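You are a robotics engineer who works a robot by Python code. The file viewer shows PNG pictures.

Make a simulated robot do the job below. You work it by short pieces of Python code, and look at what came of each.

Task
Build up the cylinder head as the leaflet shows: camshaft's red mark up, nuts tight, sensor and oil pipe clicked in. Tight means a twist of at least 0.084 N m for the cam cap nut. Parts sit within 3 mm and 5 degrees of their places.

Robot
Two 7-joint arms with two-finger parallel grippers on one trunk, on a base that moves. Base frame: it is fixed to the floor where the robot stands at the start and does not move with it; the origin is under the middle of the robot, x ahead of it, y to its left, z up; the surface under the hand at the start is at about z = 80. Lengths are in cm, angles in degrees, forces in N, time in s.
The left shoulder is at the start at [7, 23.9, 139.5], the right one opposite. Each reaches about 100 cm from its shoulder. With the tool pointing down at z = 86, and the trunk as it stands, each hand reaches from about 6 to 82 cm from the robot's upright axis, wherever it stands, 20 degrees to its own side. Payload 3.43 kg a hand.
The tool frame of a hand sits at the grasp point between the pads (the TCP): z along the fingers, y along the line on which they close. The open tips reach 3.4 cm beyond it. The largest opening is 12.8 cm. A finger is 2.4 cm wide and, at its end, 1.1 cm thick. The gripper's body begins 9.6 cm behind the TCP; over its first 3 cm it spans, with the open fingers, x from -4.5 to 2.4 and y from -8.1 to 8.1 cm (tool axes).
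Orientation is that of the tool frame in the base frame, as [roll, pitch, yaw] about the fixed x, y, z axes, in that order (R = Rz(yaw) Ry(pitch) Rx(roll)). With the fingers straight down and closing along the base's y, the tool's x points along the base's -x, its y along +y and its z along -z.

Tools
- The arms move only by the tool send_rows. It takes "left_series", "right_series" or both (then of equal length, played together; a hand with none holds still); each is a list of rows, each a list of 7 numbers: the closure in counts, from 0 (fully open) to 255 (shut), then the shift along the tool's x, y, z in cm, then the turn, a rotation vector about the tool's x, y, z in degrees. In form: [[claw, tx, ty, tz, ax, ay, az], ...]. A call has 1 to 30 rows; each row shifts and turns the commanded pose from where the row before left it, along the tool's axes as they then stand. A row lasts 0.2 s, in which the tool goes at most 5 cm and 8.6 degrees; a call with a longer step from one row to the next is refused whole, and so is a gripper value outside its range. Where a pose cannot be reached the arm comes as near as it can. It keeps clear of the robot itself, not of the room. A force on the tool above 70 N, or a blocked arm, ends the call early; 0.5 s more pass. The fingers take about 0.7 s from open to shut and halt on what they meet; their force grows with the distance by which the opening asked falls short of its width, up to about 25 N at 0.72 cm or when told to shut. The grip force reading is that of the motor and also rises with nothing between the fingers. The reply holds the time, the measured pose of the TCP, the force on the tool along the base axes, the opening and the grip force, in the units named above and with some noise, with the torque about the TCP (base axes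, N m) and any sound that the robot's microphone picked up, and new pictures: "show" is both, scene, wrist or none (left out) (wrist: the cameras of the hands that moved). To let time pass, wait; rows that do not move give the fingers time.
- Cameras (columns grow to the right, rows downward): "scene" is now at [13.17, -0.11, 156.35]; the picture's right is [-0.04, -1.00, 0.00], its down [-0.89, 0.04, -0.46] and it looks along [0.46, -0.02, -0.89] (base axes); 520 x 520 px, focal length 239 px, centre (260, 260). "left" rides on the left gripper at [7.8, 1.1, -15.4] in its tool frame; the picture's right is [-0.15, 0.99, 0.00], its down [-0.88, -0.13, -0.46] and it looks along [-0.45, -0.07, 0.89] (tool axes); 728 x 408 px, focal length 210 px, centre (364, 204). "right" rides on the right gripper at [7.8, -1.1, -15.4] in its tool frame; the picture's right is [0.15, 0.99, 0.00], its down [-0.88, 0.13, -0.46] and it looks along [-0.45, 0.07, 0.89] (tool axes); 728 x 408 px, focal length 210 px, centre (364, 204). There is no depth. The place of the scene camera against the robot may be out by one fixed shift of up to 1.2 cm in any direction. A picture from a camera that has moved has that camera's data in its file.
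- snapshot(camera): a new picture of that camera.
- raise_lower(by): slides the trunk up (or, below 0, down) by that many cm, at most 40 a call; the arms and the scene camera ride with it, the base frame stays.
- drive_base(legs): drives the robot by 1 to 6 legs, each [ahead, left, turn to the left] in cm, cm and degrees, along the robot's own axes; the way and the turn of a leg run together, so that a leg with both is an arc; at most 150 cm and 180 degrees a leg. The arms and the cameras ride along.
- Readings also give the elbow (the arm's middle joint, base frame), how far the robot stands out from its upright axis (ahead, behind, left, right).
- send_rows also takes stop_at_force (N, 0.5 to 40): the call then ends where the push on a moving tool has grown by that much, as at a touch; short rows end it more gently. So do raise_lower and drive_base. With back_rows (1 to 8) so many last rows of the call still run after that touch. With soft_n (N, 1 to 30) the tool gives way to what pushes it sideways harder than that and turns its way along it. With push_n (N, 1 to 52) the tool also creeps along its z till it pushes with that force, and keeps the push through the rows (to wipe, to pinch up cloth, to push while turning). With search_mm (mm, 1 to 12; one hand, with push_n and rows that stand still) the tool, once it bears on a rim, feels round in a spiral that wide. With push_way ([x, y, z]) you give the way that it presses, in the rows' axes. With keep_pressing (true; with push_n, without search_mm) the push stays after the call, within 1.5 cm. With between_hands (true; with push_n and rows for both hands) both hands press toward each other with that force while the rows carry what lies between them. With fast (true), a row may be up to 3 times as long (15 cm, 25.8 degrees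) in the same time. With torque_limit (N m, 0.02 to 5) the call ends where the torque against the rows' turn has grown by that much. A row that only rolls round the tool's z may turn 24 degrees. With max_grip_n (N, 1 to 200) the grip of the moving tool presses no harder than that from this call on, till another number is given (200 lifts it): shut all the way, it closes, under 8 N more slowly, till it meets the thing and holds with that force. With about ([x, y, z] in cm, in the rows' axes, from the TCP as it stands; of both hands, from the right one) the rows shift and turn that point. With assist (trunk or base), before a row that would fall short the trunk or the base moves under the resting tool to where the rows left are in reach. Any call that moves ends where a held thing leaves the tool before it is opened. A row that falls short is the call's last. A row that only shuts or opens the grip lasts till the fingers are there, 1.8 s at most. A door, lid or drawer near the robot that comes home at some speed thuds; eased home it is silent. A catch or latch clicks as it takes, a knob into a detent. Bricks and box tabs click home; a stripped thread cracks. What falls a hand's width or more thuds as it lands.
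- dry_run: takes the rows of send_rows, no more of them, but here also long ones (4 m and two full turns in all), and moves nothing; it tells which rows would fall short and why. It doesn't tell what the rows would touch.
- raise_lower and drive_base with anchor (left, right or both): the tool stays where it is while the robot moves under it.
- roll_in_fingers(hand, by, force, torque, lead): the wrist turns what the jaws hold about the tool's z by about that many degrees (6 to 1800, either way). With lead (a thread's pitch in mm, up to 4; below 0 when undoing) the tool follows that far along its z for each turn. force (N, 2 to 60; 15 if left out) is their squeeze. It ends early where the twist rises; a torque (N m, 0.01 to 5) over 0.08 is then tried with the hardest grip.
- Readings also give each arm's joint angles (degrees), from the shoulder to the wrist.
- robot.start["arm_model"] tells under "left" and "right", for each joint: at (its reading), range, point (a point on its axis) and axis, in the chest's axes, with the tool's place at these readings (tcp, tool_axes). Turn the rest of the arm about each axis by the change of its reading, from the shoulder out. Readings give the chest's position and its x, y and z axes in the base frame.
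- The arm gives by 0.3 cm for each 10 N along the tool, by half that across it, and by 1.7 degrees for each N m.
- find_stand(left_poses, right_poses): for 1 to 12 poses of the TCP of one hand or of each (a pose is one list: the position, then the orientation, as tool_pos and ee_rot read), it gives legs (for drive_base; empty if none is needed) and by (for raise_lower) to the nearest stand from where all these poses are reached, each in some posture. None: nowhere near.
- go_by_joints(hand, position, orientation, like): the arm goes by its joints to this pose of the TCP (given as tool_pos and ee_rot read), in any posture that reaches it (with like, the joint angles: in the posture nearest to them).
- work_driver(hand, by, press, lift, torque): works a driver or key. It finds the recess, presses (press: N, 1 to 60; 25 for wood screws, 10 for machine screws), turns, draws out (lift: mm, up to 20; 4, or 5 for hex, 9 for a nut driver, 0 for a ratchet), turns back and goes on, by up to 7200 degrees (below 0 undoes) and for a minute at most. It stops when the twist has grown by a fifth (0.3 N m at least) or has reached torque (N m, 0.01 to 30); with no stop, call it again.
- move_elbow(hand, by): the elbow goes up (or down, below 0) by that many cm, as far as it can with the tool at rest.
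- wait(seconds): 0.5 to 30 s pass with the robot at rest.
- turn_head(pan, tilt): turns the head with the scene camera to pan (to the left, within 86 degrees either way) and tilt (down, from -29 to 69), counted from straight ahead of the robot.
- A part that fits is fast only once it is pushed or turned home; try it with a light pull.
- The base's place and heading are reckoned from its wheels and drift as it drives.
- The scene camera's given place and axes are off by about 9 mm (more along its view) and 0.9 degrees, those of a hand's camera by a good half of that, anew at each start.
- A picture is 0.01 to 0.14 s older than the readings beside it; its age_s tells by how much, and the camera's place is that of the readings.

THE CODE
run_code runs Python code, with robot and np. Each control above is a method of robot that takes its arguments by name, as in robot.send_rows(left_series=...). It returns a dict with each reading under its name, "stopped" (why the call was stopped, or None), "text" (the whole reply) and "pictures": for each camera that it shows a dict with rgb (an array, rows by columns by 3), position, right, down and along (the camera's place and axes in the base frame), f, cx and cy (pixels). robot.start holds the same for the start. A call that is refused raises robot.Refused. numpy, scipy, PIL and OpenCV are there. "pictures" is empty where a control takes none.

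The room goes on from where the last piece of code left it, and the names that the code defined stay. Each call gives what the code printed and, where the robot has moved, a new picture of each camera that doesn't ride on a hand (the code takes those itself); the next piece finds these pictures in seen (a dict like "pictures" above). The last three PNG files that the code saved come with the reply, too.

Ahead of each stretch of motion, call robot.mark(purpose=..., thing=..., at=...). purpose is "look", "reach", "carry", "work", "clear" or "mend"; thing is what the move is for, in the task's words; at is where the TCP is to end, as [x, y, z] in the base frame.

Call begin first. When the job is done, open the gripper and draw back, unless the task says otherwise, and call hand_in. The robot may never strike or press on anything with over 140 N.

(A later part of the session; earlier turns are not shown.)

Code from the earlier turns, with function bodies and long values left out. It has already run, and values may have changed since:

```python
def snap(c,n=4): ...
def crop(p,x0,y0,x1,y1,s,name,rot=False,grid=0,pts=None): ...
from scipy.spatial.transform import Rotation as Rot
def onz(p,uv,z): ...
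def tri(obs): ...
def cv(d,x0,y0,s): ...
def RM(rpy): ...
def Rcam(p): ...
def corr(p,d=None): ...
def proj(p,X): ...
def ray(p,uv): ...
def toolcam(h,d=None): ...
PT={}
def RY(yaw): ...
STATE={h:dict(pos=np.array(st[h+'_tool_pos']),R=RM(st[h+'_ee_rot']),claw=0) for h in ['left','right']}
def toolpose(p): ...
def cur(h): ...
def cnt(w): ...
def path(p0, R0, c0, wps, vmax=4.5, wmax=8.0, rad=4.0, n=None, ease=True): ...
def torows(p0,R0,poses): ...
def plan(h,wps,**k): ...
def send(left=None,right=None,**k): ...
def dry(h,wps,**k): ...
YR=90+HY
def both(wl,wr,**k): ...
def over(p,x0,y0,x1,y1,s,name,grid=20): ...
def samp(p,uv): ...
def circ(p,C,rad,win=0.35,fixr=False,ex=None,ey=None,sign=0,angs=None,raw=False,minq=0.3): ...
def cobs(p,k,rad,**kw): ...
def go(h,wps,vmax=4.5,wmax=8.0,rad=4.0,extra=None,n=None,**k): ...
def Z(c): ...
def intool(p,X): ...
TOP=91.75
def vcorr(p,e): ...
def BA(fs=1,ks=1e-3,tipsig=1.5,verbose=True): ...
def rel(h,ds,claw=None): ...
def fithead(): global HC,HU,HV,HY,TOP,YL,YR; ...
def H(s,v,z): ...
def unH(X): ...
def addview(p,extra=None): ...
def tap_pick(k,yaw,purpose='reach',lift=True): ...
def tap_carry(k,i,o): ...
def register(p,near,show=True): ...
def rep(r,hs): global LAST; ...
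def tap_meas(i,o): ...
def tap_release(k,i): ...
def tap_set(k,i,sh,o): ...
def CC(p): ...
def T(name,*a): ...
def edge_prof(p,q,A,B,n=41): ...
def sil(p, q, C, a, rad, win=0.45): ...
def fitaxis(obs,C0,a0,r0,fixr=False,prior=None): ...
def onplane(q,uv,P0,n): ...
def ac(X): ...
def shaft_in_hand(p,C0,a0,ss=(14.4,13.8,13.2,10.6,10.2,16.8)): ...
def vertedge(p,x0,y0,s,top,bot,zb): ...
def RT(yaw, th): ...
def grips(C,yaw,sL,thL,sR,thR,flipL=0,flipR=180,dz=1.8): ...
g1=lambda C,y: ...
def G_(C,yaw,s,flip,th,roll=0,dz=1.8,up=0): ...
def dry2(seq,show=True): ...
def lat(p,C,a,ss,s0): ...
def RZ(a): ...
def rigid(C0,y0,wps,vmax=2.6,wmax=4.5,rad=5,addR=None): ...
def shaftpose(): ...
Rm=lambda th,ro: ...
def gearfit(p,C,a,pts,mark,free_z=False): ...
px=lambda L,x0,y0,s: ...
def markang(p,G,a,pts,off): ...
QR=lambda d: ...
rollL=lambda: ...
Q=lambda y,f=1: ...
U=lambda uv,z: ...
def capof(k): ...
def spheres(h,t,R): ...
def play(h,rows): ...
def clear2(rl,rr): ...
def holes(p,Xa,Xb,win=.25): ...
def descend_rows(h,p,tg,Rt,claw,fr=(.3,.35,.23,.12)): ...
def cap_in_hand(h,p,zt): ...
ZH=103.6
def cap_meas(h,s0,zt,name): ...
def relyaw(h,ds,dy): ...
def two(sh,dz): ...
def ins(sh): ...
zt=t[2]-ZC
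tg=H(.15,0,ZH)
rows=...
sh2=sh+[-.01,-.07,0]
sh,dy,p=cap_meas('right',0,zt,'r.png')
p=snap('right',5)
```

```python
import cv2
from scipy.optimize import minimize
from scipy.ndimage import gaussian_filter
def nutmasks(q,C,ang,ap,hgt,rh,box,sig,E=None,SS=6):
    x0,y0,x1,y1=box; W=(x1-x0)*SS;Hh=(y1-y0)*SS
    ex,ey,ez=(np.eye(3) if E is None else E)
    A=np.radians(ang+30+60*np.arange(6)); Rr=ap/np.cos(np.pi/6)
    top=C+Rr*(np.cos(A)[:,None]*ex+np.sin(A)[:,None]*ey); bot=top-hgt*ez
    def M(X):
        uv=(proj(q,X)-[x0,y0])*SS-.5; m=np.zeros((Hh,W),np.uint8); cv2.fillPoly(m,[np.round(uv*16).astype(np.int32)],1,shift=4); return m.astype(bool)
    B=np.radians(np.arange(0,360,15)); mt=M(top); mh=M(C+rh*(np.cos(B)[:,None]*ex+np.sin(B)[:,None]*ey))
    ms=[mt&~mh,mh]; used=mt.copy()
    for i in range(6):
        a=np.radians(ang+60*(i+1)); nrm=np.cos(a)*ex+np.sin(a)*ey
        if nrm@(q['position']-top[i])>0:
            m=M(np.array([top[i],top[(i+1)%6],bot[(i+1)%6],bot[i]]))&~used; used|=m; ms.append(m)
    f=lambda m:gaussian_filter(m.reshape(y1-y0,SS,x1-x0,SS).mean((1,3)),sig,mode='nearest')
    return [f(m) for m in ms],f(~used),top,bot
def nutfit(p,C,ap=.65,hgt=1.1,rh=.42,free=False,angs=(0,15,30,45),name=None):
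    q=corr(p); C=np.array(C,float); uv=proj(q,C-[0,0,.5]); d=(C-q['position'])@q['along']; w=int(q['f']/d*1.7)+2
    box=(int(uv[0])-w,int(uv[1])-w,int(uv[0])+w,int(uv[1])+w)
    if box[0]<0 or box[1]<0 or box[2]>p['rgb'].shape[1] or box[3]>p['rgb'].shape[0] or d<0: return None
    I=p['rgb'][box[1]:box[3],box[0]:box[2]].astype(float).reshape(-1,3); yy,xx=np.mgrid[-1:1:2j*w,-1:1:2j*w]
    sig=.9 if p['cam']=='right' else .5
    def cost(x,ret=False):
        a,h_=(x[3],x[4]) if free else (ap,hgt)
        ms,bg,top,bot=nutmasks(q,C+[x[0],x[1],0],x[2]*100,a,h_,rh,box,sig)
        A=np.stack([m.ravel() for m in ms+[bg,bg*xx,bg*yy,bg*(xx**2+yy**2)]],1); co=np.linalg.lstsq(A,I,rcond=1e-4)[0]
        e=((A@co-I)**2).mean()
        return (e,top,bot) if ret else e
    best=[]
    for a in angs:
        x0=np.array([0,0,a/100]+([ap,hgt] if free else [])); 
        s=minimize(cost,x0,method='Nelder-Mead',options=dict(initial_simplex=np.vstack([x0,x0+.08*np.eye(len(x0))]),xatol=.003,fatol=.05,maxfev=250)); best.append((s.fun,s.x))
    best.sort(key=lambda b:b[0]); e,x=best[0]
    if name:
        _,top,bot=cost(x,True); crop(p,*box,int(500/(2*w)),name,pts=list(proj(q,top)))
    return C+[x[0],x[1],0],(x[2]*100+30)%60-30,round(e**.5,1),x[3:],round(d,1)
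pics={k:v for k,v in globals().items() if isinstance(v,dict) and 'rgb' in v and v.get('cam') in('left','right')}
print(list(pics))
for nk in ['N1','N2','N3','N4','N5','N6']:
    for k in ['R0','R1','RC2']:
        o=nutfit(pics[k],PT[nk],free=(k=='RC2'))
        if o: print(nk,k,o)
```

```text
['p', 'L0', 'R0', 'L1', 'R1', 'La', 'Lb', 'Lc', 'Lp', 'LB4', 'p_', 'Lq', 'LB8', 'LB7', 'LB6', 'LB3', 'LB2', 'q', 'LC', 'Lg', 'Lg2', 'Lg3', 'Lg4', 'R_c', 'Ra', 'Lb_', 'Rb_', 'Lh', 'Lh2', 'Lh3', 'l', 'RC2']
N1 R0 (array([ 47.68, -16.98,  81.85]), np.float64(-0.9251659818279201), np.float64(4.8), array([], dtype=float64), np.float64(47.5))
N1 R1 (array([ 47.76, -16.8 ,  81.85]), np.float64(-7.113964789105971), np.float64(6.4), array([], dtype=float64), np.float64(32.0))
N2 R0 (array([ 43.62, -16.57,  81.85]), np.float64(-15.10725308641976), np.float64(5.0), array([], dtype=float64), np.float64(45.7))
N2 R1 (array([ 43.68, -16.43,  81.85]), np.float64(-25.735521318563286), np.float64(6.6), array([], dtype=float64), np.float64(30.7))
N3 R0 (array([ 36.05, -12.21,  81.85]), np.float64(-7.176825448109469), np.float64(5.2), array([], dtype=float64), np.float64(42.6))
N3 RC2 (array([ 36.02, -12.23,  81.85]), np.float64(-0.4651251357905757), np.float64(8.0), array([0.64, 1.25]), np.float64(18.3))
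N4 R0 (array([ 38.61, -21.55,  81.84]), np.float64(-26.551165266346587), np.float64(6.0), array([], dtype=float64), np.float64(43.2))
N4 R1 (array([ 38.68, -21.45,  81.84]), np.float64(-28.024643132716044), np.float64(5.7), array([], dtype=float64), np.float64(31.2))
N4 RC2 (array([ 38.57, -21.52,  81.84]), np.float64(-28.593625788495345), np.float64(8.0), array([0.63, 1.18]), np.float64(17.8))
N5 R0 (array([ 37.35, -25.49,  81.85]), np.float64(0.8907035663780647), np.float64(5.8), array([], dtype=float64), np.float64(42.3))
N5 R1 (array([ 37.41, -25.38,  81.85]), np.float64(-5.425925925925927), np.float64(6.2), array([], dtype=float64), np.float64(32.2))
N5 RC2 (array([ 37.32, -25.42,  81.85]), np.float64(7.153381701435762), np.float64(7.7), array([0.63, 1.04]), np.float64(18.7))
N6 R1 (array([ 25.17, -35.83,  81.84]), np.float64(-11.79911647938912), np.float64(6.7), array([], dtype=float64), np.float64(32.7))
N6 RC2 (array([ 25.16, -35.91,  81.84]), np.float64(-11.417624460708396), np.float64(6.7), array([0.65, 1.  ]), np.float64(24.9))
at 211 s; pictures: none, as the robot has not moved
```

```python
NA={'N1':-3,'N2':-20,'N3':-1,'N4':-28.5,'N5':7,'N6':-11.5}
ZN=84.38; ZNH=87.3
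def nyaw(a,near): return a+30+60*round((near-a-30)/60)
robot.mark(purpose='clear',thing='third cam cap',at=[50.3,18.5,103])
o=cnt(9.6); tr,Rr=cur('right'); N=PT['N1']; y=nyaw(NA['N1'],81)
rr=[[o,0,0,0,0,0,0]]*2+rel('right',[(0,0,1),(0,0,2)],claw=o)
pr=path(tr+[0,0,3],Rr,o,[(tr+[-.2,-1.5,5.3],None,None),((48,-6,104),RY(y),cnt(5)),((N[0],N[1]+1,94),RY(y),cnt(3.4)),((N[0],N[1],ZNH),RY(y),None)],rad=4)
rr+=torows(tr+[0,0,3],Rr,pr)
print(robot.dry_run(right_series=rr)['text'],[np.round(a[0],1) for a in pr])
robot.mark(purpose='reach',thing='cam cap nut',at=[N[0],N[1],ZN])
r=send(right=rr)
p=snap('right',5); RN1=p
o=nutfit(p,N,free=True,name='n.png'); print(o)
crop(p,230,60,500,260,4,'r.png')
```

```text
every row is in reach [array([ 50.1,  17.1, 103.6]), array([ 49.8,  13.4, 104.2]), array([ 49.4,   9.2, 104.2]), array([ 49. ,   5. , 104.1]), array([ 48.6,   0.7, 104.1]), array([ 48.2,  -3.5, 103.9]), array([ 48. ,  -7.1, 102.5]), array([ 47.8, -10.2,  99.7]), array([ 47.7, -13.2,  96.7]), array([ 47.7, -15.5,  93.5]), array([ 47.6, -16.6,  89.4]), array([ 47.6, -16.9,  87.3])]
right t 214.6 pos [ 47.6  -16.93  87.26] rpy [179.76  -0.09  87.14] F [0.9, 0.9, -0.2]  T [0.01, 0.03, 0.01] w 3.41 gf 0.0
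(array([ 47.83, -16.96,  81.85]), np.float64(-5.502422374270353), np.float64(7.1), array([0.62, 1.06]), np.float64(22.8))
at 215 s; pictures: scene, n.png, r.png
```

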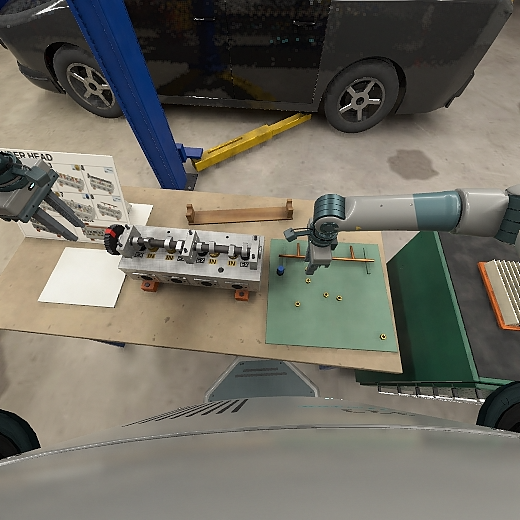

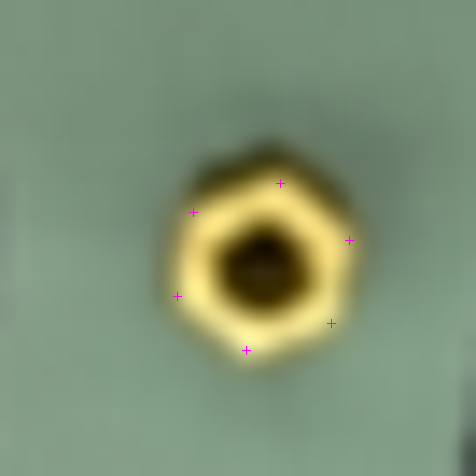

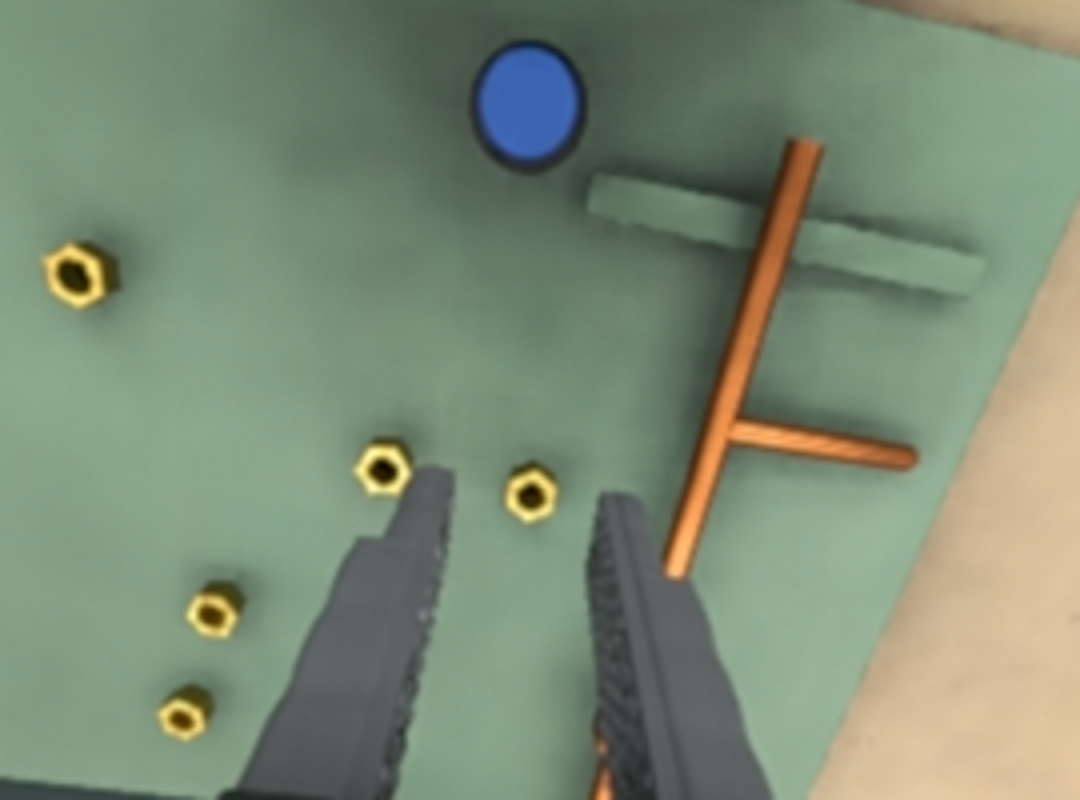

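```python
def nut_in_hand(p,zt,name=None):
    q=toolcam(p['cam']); pp={**p,**q}
    C=circ(pp,[0,0,zt],.38,sign=1,win=.3,raw=True); 
    if name:
        crop(p,325,150,405,220,10,name,pts=[proj(q,C[0]+C[1]*np.array([np.cos(a),np.sin(a),0])) for a in np.arange(0,6.28,.785)]+[proj(q,np.array([0,0,zt]))])
    return C
N=o[0]; y=nyaw(o[1],87)
r=send(right=descend_rows('right',p,[N[0],N[1],ZN],RY(y),cnt(2.3)))
p=snap('right',5); t,R=toolpose(p); C=nut_in_hand(p,t[2]-81.85,'n.png'); print(C,t)
```

```text
right t 215.9 pos [ 47.97 -16.98  84.47] rpy [-179.93    0.18   84.23] F [0.6, 0.0, 0.0]  T [-0.01, 0.06, -0.02] w 2.36 gf 0.0
(array([ 0.04, -0.16,  2.62]), np.float64(0.38389798496765404), 0.006360364393195511, 72) [ 47.97 -16.98  84.47]
at 216 s; pictures: scene, n.png
```

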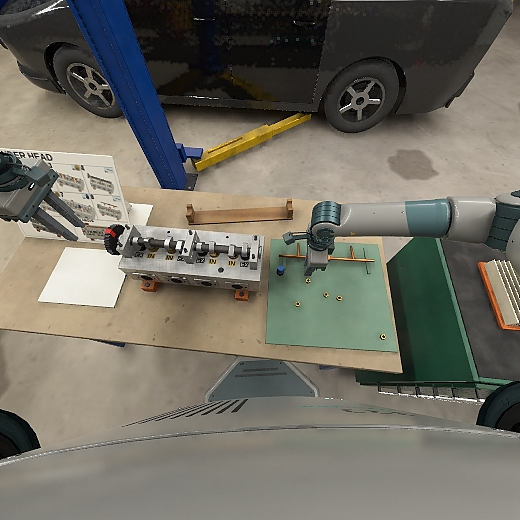

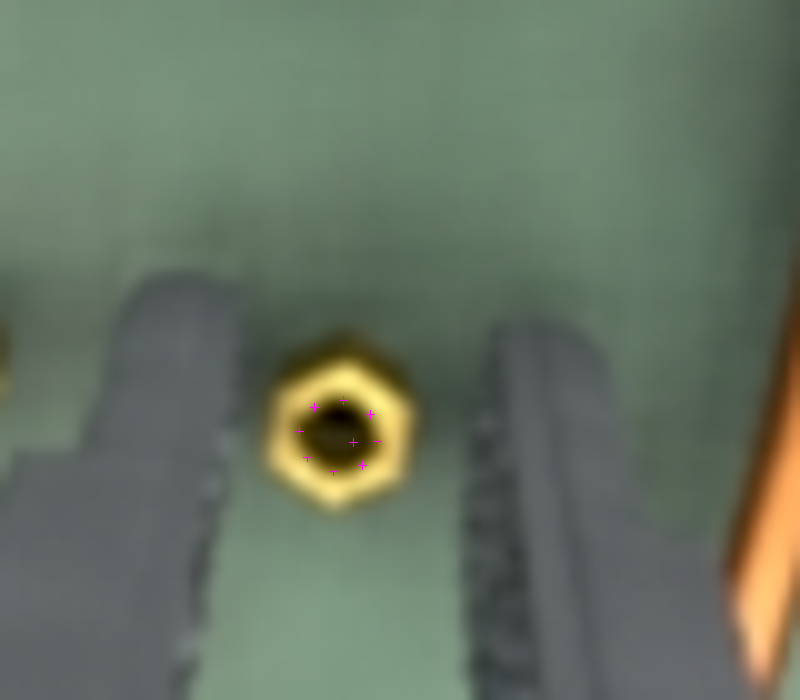

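```python
r=send(right=[[255,.03,-.12,.05,0,0,0],[255,0,0,0,0,0,0]])
p=snap('right',5); t,R=toolpose(p); zt=t[2]-81.85; C=nut_in_hand(p,zt,'n.png'); print(C,t)
assert 1.0<r['right_grip_width']<1.45
S=H(0,2.9,98.56); tg=S+[0,0,zt+1.1+.8]
robot.mark(purpose='carry',thing='cam cap nut',at=list(S+[0,0,zt+1.1]))
rows=plan('right',[(t+[0,.5,7],None,None),((50,-8,104.6),RY(YR),None),(S+[-.3,-2,6],None,None),(tg,RY(YR),None)],rad=4)
r=send(right=rows)
p=snap('right',5); C=nut_in_hand(p,zt,'n2.png'); print(C)
crop(p,270,80,460,240,6,'r.png',pts=[proj(corr(p),H(a,b,97.05)) for a in(-1,1) for b in (-4.17,4.17)]+[proj(corr(p),H(.4*np.cos(a),b+.4*np.sin(a),z)) for a in np.arange(0,6.3,.785) for b in (-2.9,2.9) for z in(97.05,98.56)])
```

```text
right t 216.4 pos [ 47.73 -17.01  84.43] rpy [-179.94    0.22   84.16] F [0.6, -1.0, 1.1]  T [-0.02, 0.01, -0.02] w 1.21 gf 24.4
(array([ 0.03, -0.01,  2.58]), np.float64(0.38820886089525913), 0.01360641675018387, 72) [ 47.73 -17.01  84.43]
right t 219.6 pos [ 53.45  18.28 103.06] rpy [-179.9     0.04   81.73] F [-0.5, -0.2, -0.7]  T [-0.03, -0.06, -0.02] w 1.21 gf 24.5
(array([ 0.07, -0.01,  2.58]), np.float64(0.41702575271108117), 0.012947063863459785, 59)
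at 220 s; pictures: scene, n.png, n2.png, r.png
```

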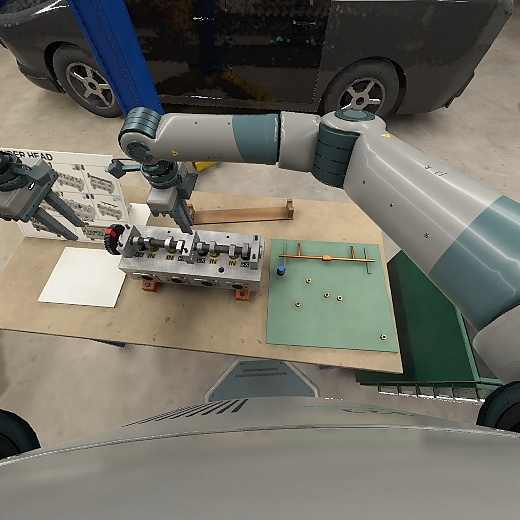

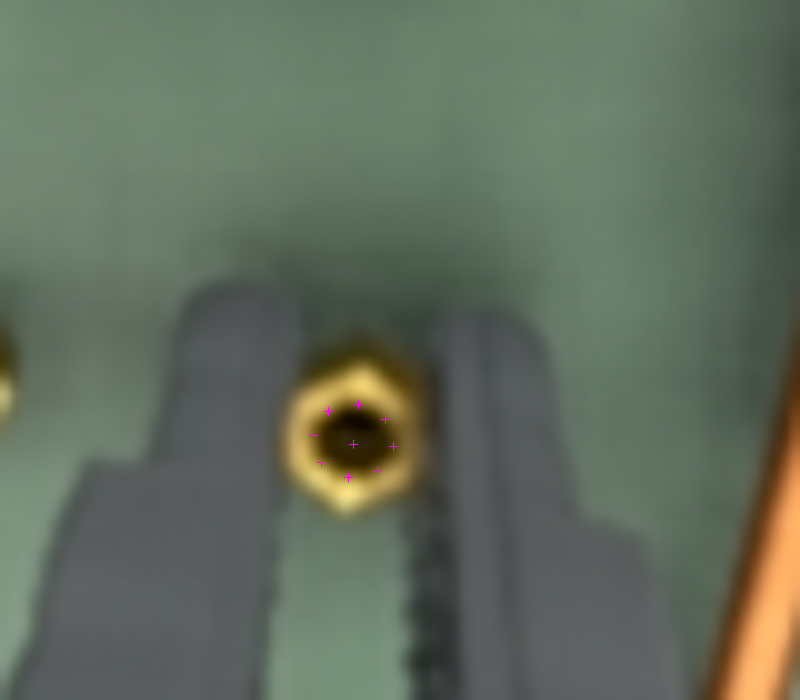

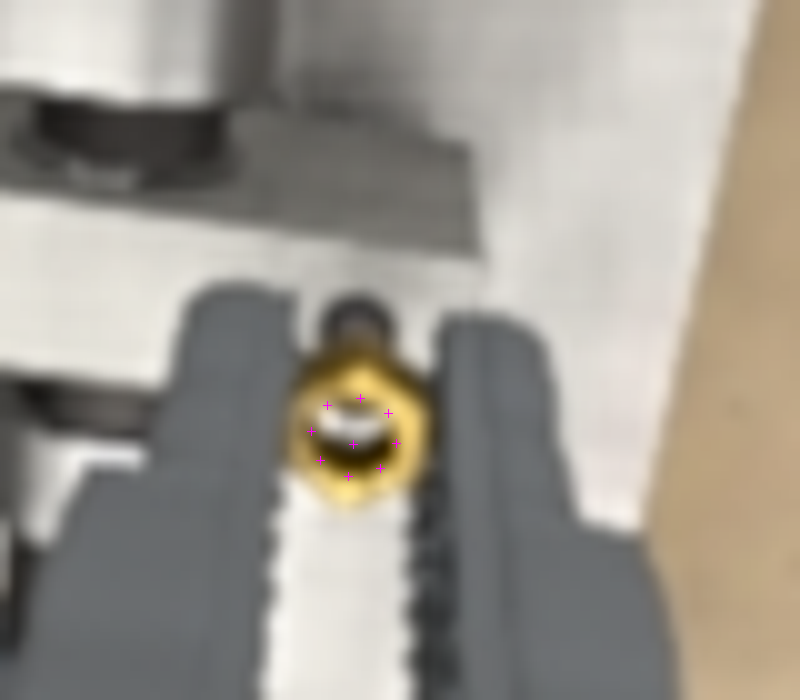

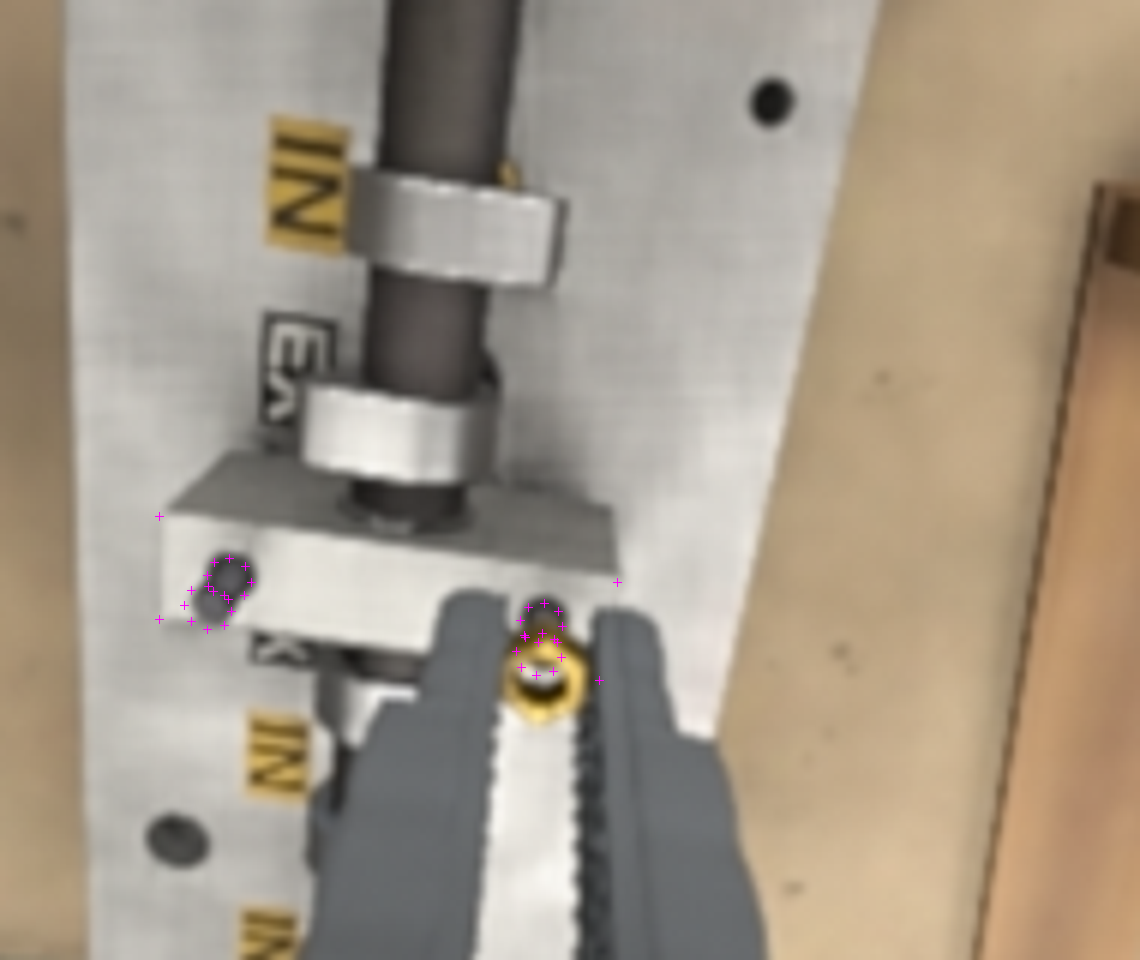

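```python
def head_d(p,verbose=True):
    ds=[]; q=corr(p); t,R=toolpose(p)
    for k,X,rd in [('PL',H(9.2,5.9,TOP),.45),('PR',H(-9.2,5.9,TOP),.45),('SH',H(-9.2,-5.2,TOP),.86)]:
        uv=proj(q,X)
        if not(10<uv[0]<718 and 8<uv[1]<235) or (X-q['position'])@q['along']<5: continue
        try: C,r_,e,n=circ(p,X,rd,sign=1,win=.3)
        except Exception: continue
        ok=n>55 and -.09<r_-rd<.05
        if verbose: print('  ',k,(C-X)[:2],'%.2f'%r_,n,ok)
        if ok: ds.append(C-X)
    return (np.mean(ds,0) if ds else np.zeros(3)),len(ds)
def stud_meas(h,s0,v0,Cn,name='r.png',p=None):
    p=p or snap(h,5); t,R=toolpose(p); d,n=head_d(p); q=corr(p)
    W=t+R@(np.array(Cn)+[0,0,1.1]); sh=H(s0,v0,98.56)+d-W; print('shift',sh,'n',n,'tool',R.T@sh)
    crop(p,290,120,440,230,7,name,pts=[proj(q,H(s0+a,b,97.05)+d) for a in(-1,1) for b in (-4.17,4.17)]+[proj(q,H(s0+.4*np.cos(a),b+.4*np.sin(a),z)+d) for a in np.arange(0,6.3,1.57) for b in (-2.9,2.9) for z in(97.05,98.56)])
    return sh,p
Cn=np.array([.04,-.01,zt])
sh,p=stud_meas('right',0,2.9,Cn)
```

```text
PL [0.04 0.02] 0.40 72 True
   PR [-0.16 -0.1 ] 0.20 44 False
   SH [0.07 0.02] 0.78 65 True
shift [-0.03 -0.28 -0.82] n 2 tool [-0.28  0.01  0.82]
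at 220 s; pictures: r.png
```

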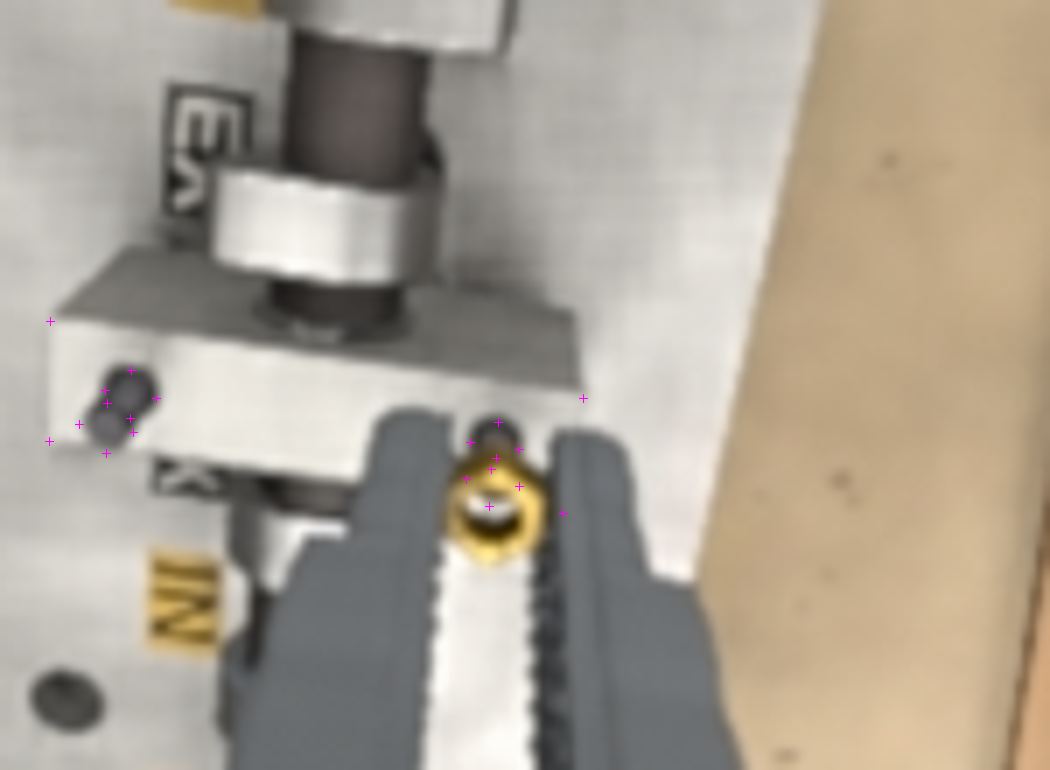

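```python
r=send(right=rel('right',two(sh*[1,.95,1],-.55)))
sh,p=stud_meas('right',0,2.9,Cn)
```

```text
right t 220.4 pos [ 53.41  17.97 102.46] rpy [-179.85    0.05   81.78] F [0.1, -0.2, -0.5]  T [-0.01, -0.04, 0.03] w 1.21 gf 25.1
   PL [-0.01 -0.05] 0.40 72 True
   PR [-0.41 -0.02] 0.38 35 False
   SH [ 0.06 -0.03] 0.78 62 True
shift [-0.02 -0.03 -0.23] n 2 tool [-0.03 -0.02  0.23]
at 220 s; pictures: scene, r.png
```

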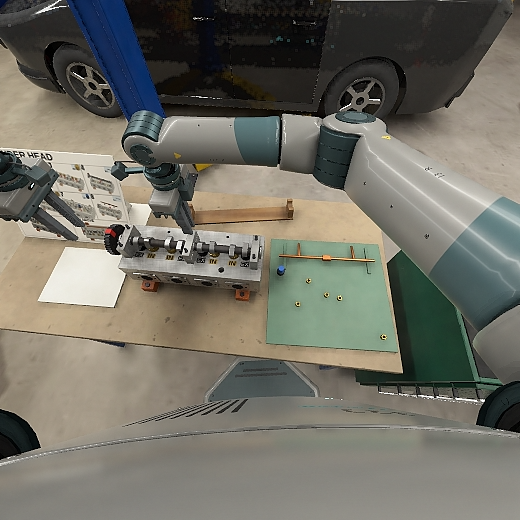

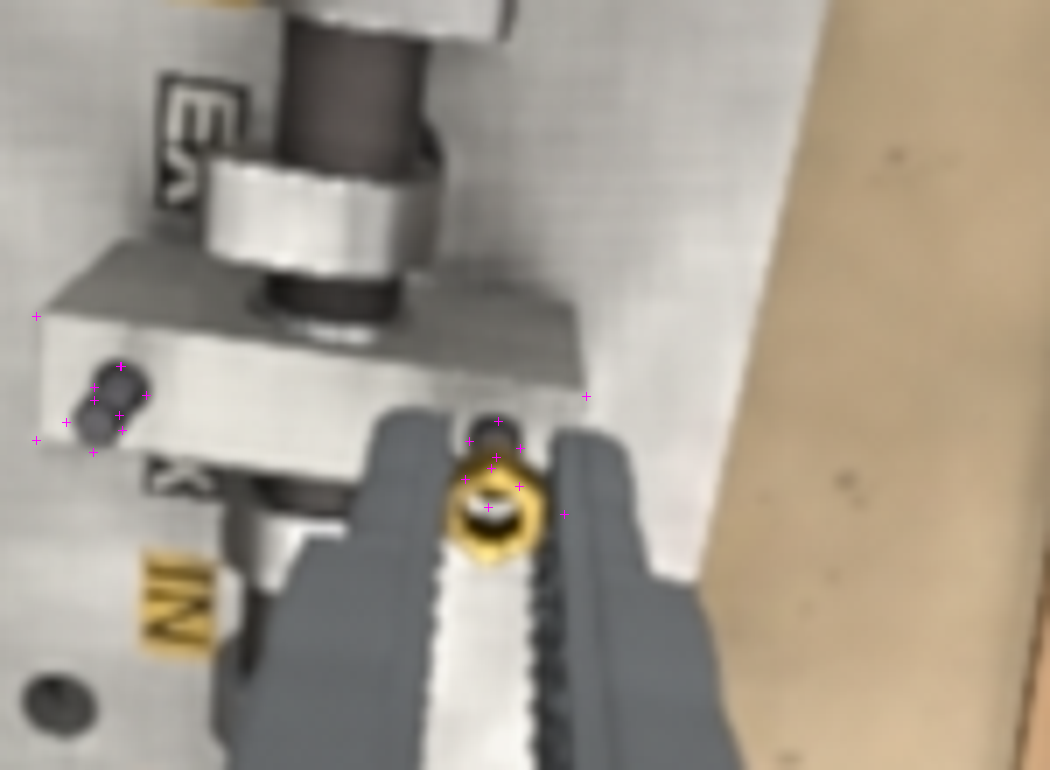

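```python
r=send(right=rel('right',[(0,.01,-.12)]+[(0,0,-.1)]*14),stop_at_force=3)
print(r['text'])
sh,p=stud_meas('right',0,2.9,Cn); print(nut_in_hand(p,zt,'n.png'))
```

```text
right t 223.8 pos [ 53.37  17.89 101.24] rpy [-179.84    0.05   81.81] F [-1.6, -0.2, -0.5]  T [-0.01, 0.03, -0.02] w 1.21 gf 24.8
  stopped: stopped in row 14 (right hand): the force on the tool changed by as much as was asked; the commanded pose now lies on the row's line, as far along as the tool got ["stopped in row 14 (right hand): the force on the tool changed by as much as was asked; the commanded pose now lies on the row's line, as far along as the tool got"]
t: 223.8
left_tool_pos: [51.53, 45.72, 105.88]
left_ee_rot: [179.8, -0.3, -98.7]
left_ft_force: [0.0, -0.6, 0.7]
left_wrist_torque: [0.0, 0.01, -0.01]
left_grip_width: 2.99
left_finger_force: 0.1
left_joint angles: [89.2, 71.3, -104.3, 109.7, -95.4, 75.9, -59.6]
left_elbow: [23.65, 63.53, 138.27]
right_tool_pos: [53.32, 17.92, 101.2]
right_ee_rot: [-179.7, 0.1, 81.7]
right_ft_force: [-1.6, -0.2, -0.5]
right_wrist_torque: [-0.01, 0.03, -0.02]
right_grip_width: 1.21
right_finger_force: 24.8
right_joint angles: [72.3, -6.9, -89.2, 78.4, -107.7, 89.2, 3.6]
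right_elbow: [47.2, -15.66, 126.61]
right joints allow a turn about the tool's z of: [190.0, -170.0]
trunk travel left (down, up): [-87.3, 6.7]
robot x, y, heading: [0.18, 0.28, -0.0]
stands out: [60.2, 29.9, 71.5, 30.3]
chest position: [0.51, 0.31, 139.29]
chest axes: [[1.0, 0.0, -0.0037], [0.0, 1.0, -0.0025], [0.0037, 0.0025, 1.0]]
head pan, tilt: [-2.5, 62.2]
stopped in row 14 (right hand): the force on the tool changed by as much as was asked; the commanded pose now lies on the row's line, as far along as the tool got
   PL [ 0.01 -0.07] 0.40 72 True
   PR [-0.45 -0.24] 0.53 35 False
   SH [ 0.06 -0.08] 0.79 70 True
shift [0.03 0.02 0.99] n 2 tool [ 0.02  0.02 -0.99]
(array([ 0.07, -0.  ,  2.58]), np.float64(0.40727295357401083), 0.00997427587797553, 72)
at 224 s; pictures: scene, r.png, n.png
```

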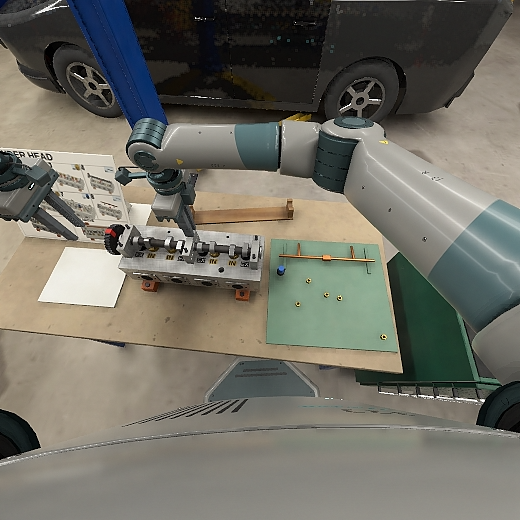

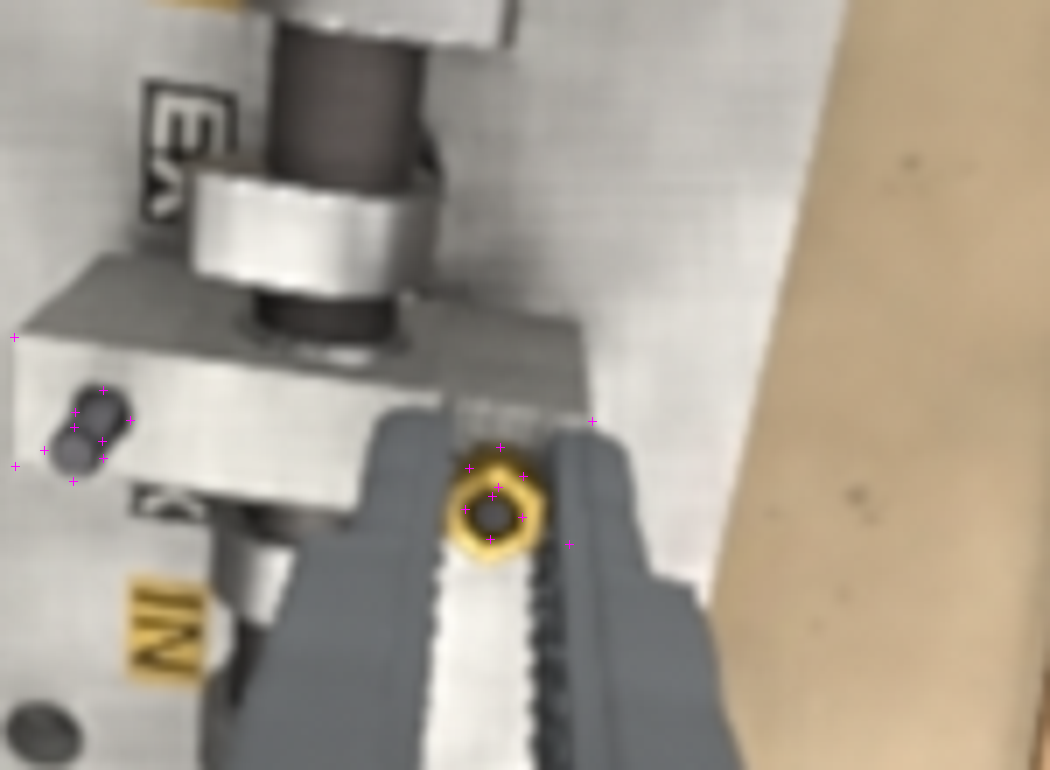

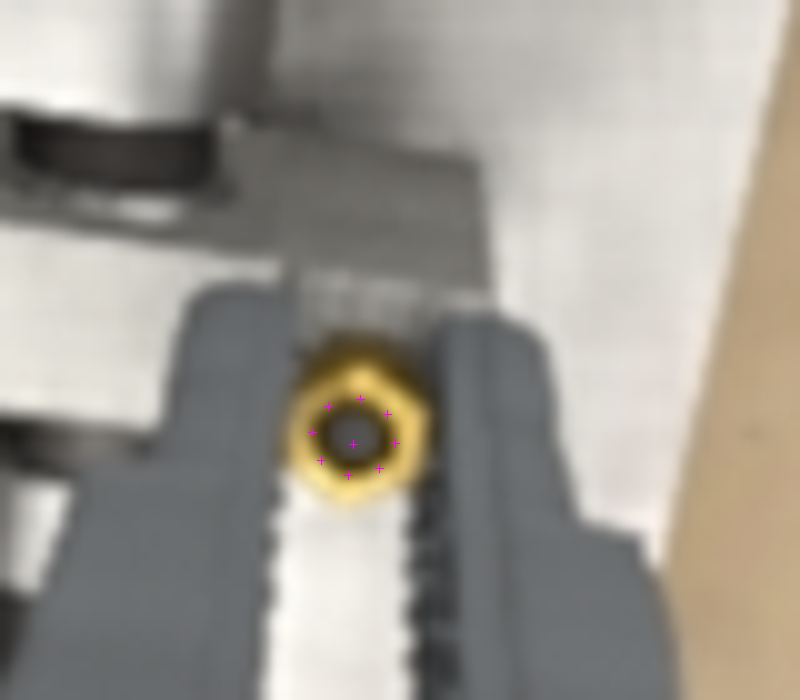

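```python
r=send(right=rel('right',[(-0.02,0,-.08)]+[(0,0,-.08)]*3),stop_at_force=4)
p=snap('right',5); print(toolpose(p)[0],nut_in_hand(p,zt,'n.png'))
```

```text
right t 225.1 pos [ 53.37  17.89 101.24] rpy [-179.88    0.03   81.82] F [-1.1, 0.1, 0.6]  T [-0.02, 0.03, 0.05] w 1.21 gf 25.4
  stopped: stopped in row 4 (right hand): the force on the tool changed by as much as was asked; the commanded pose now lies on the row's line, as far along as the tool got ["stopped in row 4 (right hand): the force on the tool changed by as much as was asked; the commanded pose now lies on the row's line, as far along as the tool got"]
[ 53.37  17.89 101.24] (array([ 0.07, -0.  ,  2.58]), np.float64(0.4063513178776024), 0.011334760076438105, 72)
at 225 s; pictures: scene, n.png
```

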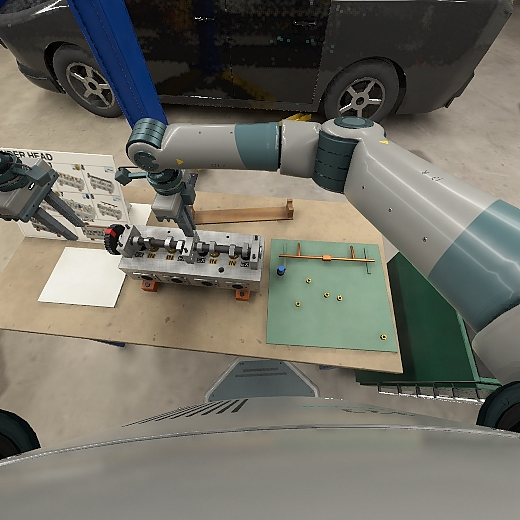

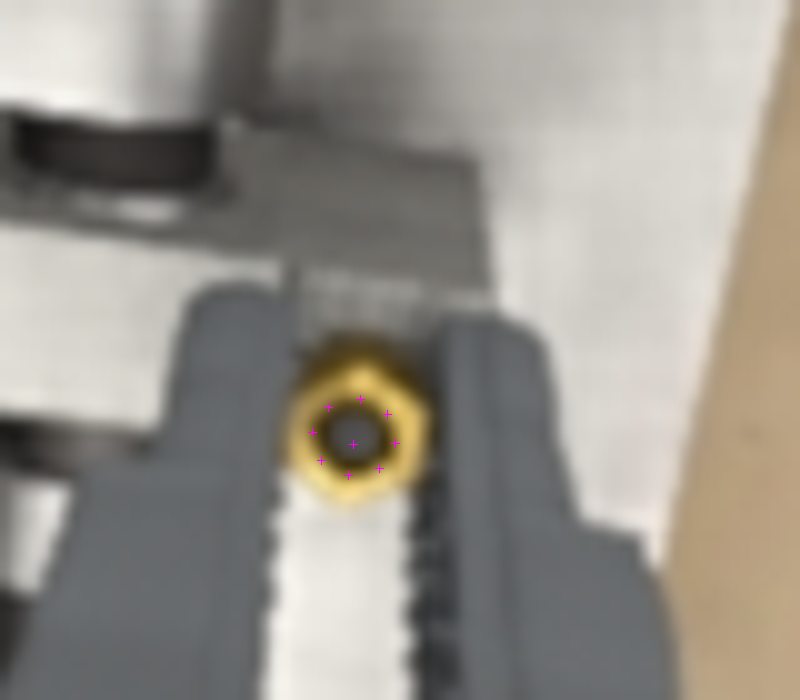

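```python
robot.mark(purpose='work',thing='cam cap nut',at=list(H(0,2.9,100.75)))
r=robot.roll_in_fingers(hand='right',by=720,lead=1.25,torque=0.11,force=15)
print(r['text'])
p=snap('right',5); t,R=toolpose(p); print(t,Rot.from_matrix(R).as_euler('xyz',degrees=True),nut_in_hand(p,zt,'n.png'))
crop(p,270,80,460,240,6,'r.png')
```

```text
t: 269.7
left_tool_pos: [51.53, 45.72, 105.88]
left_ee_rot: [179.8, -0.3, -98.7]
left_ft_force: [0.1, 0.0, -0.2]
left_mean force: [-0.01, -0.13, -0.13]
left_wrist_torque: [-0.02, -0.01, 0.01]
left_grip_width: 2.99
left_finger_force: 0.1
left_joint angles: [89.2, 71.3, -104.3, 109.8, -95.4, 75.9, -59.5]
left_elbow: [23.65, 63.53, 138.27]
right_tool_pos: [53.35, 17.97, 100.89]
right_ee_rot: [-179.1, 0.4, 81.9]
right_ft_force: [0.4, 0.4, 0.5]
right_mean force: [0.42, -0.12, 0.29]
right_wrist_torque: [0.0, 0.0, 0.0]
right_grip_width: 2.14
right_finger_force: 0.1
right_joint angles: [76.8, -7.3, -95.7, 77.7, -101.3, 83.6, 4.4]
right_elbow: [48.11, -15.24, 129.42]
trunk travel left (down, up): [-87.3, 6.7]
robot x, y, heading: [0.18, 0.28, -0.0]
stands out: [60.3, 29.9, 71.5, 30.3]
chest position: [0.53, 0.31, 139.29]
chest axes: [[1.0, 0.0, -0.0039], [0.0, 1.0, -0.0025], [0.0039, 0.0025, 1.0]]
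head pan, tilt: [-2.5, 62.2]
fingers rolled: 720.0
strokes: 6
[ 53.31  18.02 100.91] [-179.37    0.37   81.84] (array([0.03, 0.05, 2.58]), np.float64(0.40692095126430494), 0.007448751397748449, 72)
at 270 s; pictures: scene, n.png, r.png
```

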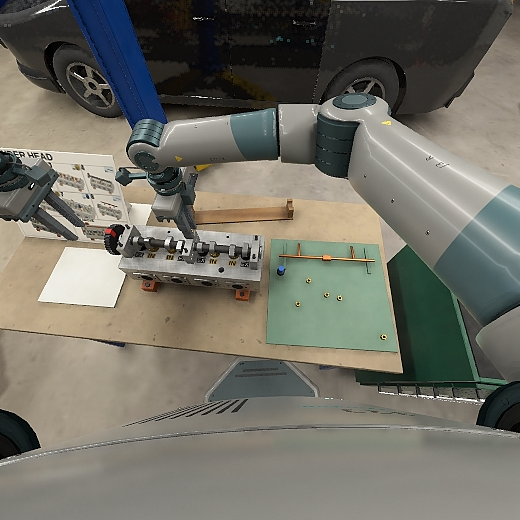

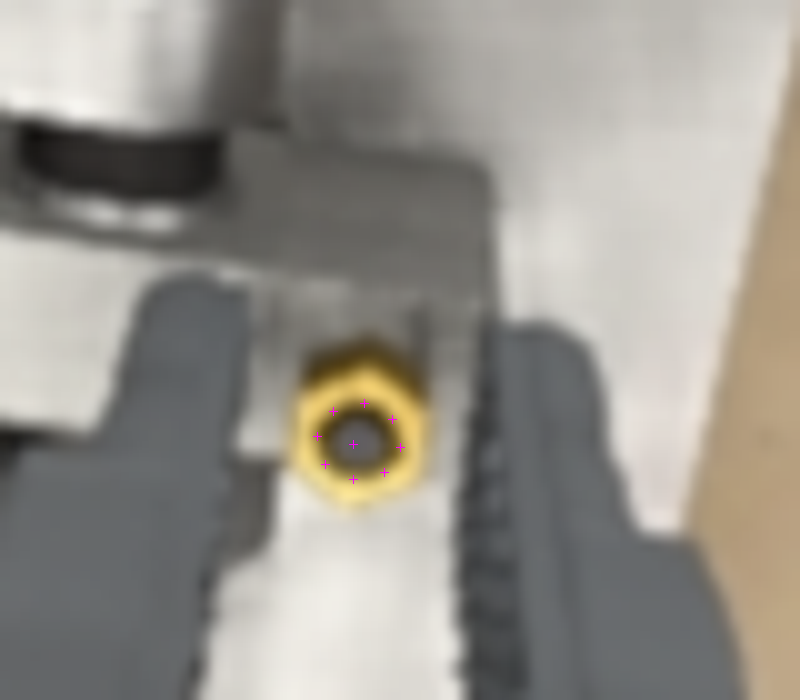

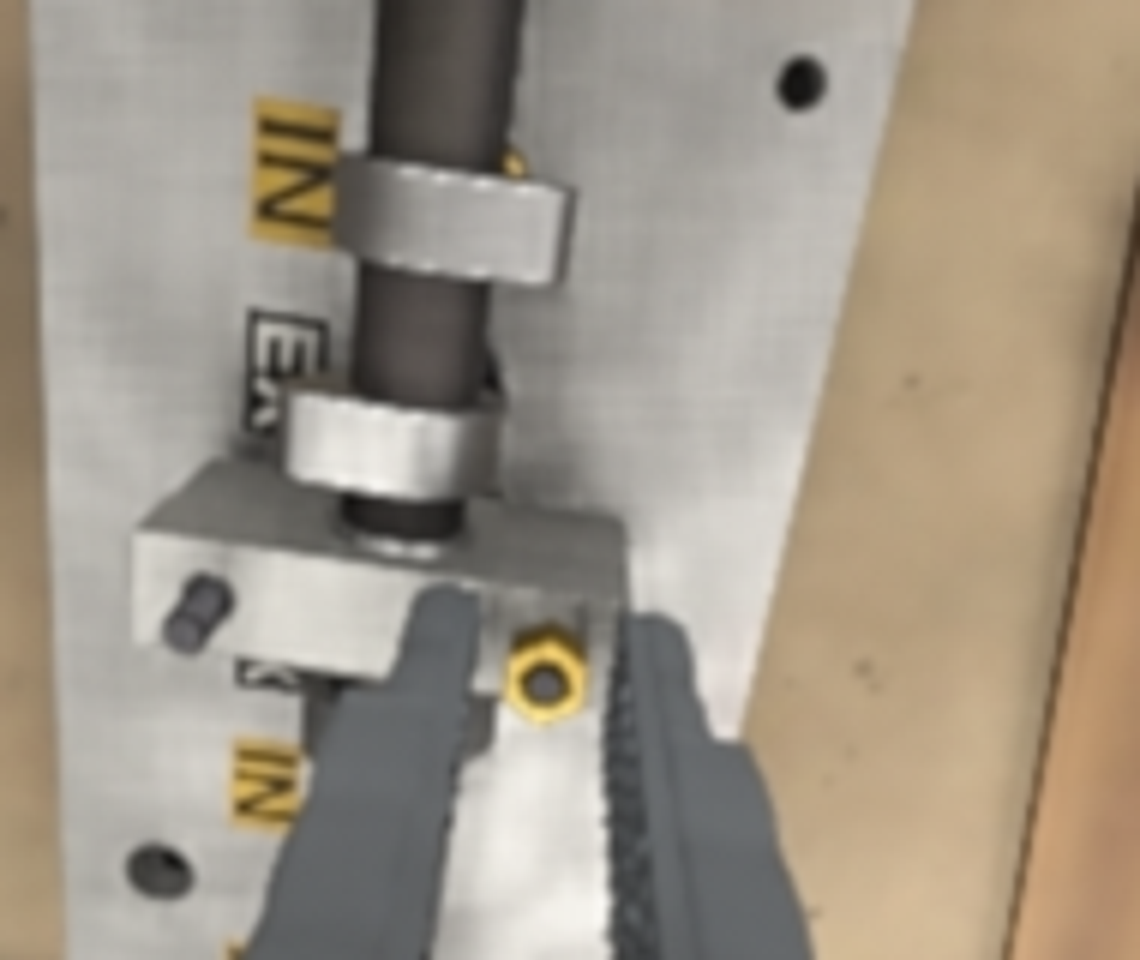

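```python
def short(r,h):
    print([l for l in r['text'].split('\n') if not any(l.startswith(x) for x in ['left_','right_','trunk','robot x','stands','chest','head pan','left joints','right joints'])], r[h+'_tool_pos'],r[h+'_ee_rot'],r[h+'_grip_width'],r[h+'_ft_force'],r[h+'_joint angles'])
    STATE[h]['claw']=cnt(r[h+'_grip_width'])
r=robot.roll_in_fingers(hand='right',by=1080,lead=1.25,torque=0.11,force=15); short(r,'right')
p=snap('right',5); t,R=toolpose(p); print(t,Rot.from_matrix(R).as_euler('xyz',degrees=True),nut_in_hand(p,zt,'n.png'))
crop(p,270,80,460,240,6,'r.png')
```

```text
['t: 320.4', 'fingers rolled: 731.0', 'strokes: 7', 'stopped: the twist at the wrist rose to the torque asked for'] [53.36, 17.88, 100.63] [-178.7, 0.6, 67.8] 2.08 [-0.4, -0.3, -0.1] [78.0, -7.3, -97.6, 77.4, -99.2, 81.5, 18.3]
[ 53.4   17.93 100.76] [-178.97    0.38   67.84] (array([0.07, 0.03, 2.58]), np.float64(0.4136545859638961), 0.00960990385266608, 68)
at 320 s; pictures: scene, n.png, r.png
```

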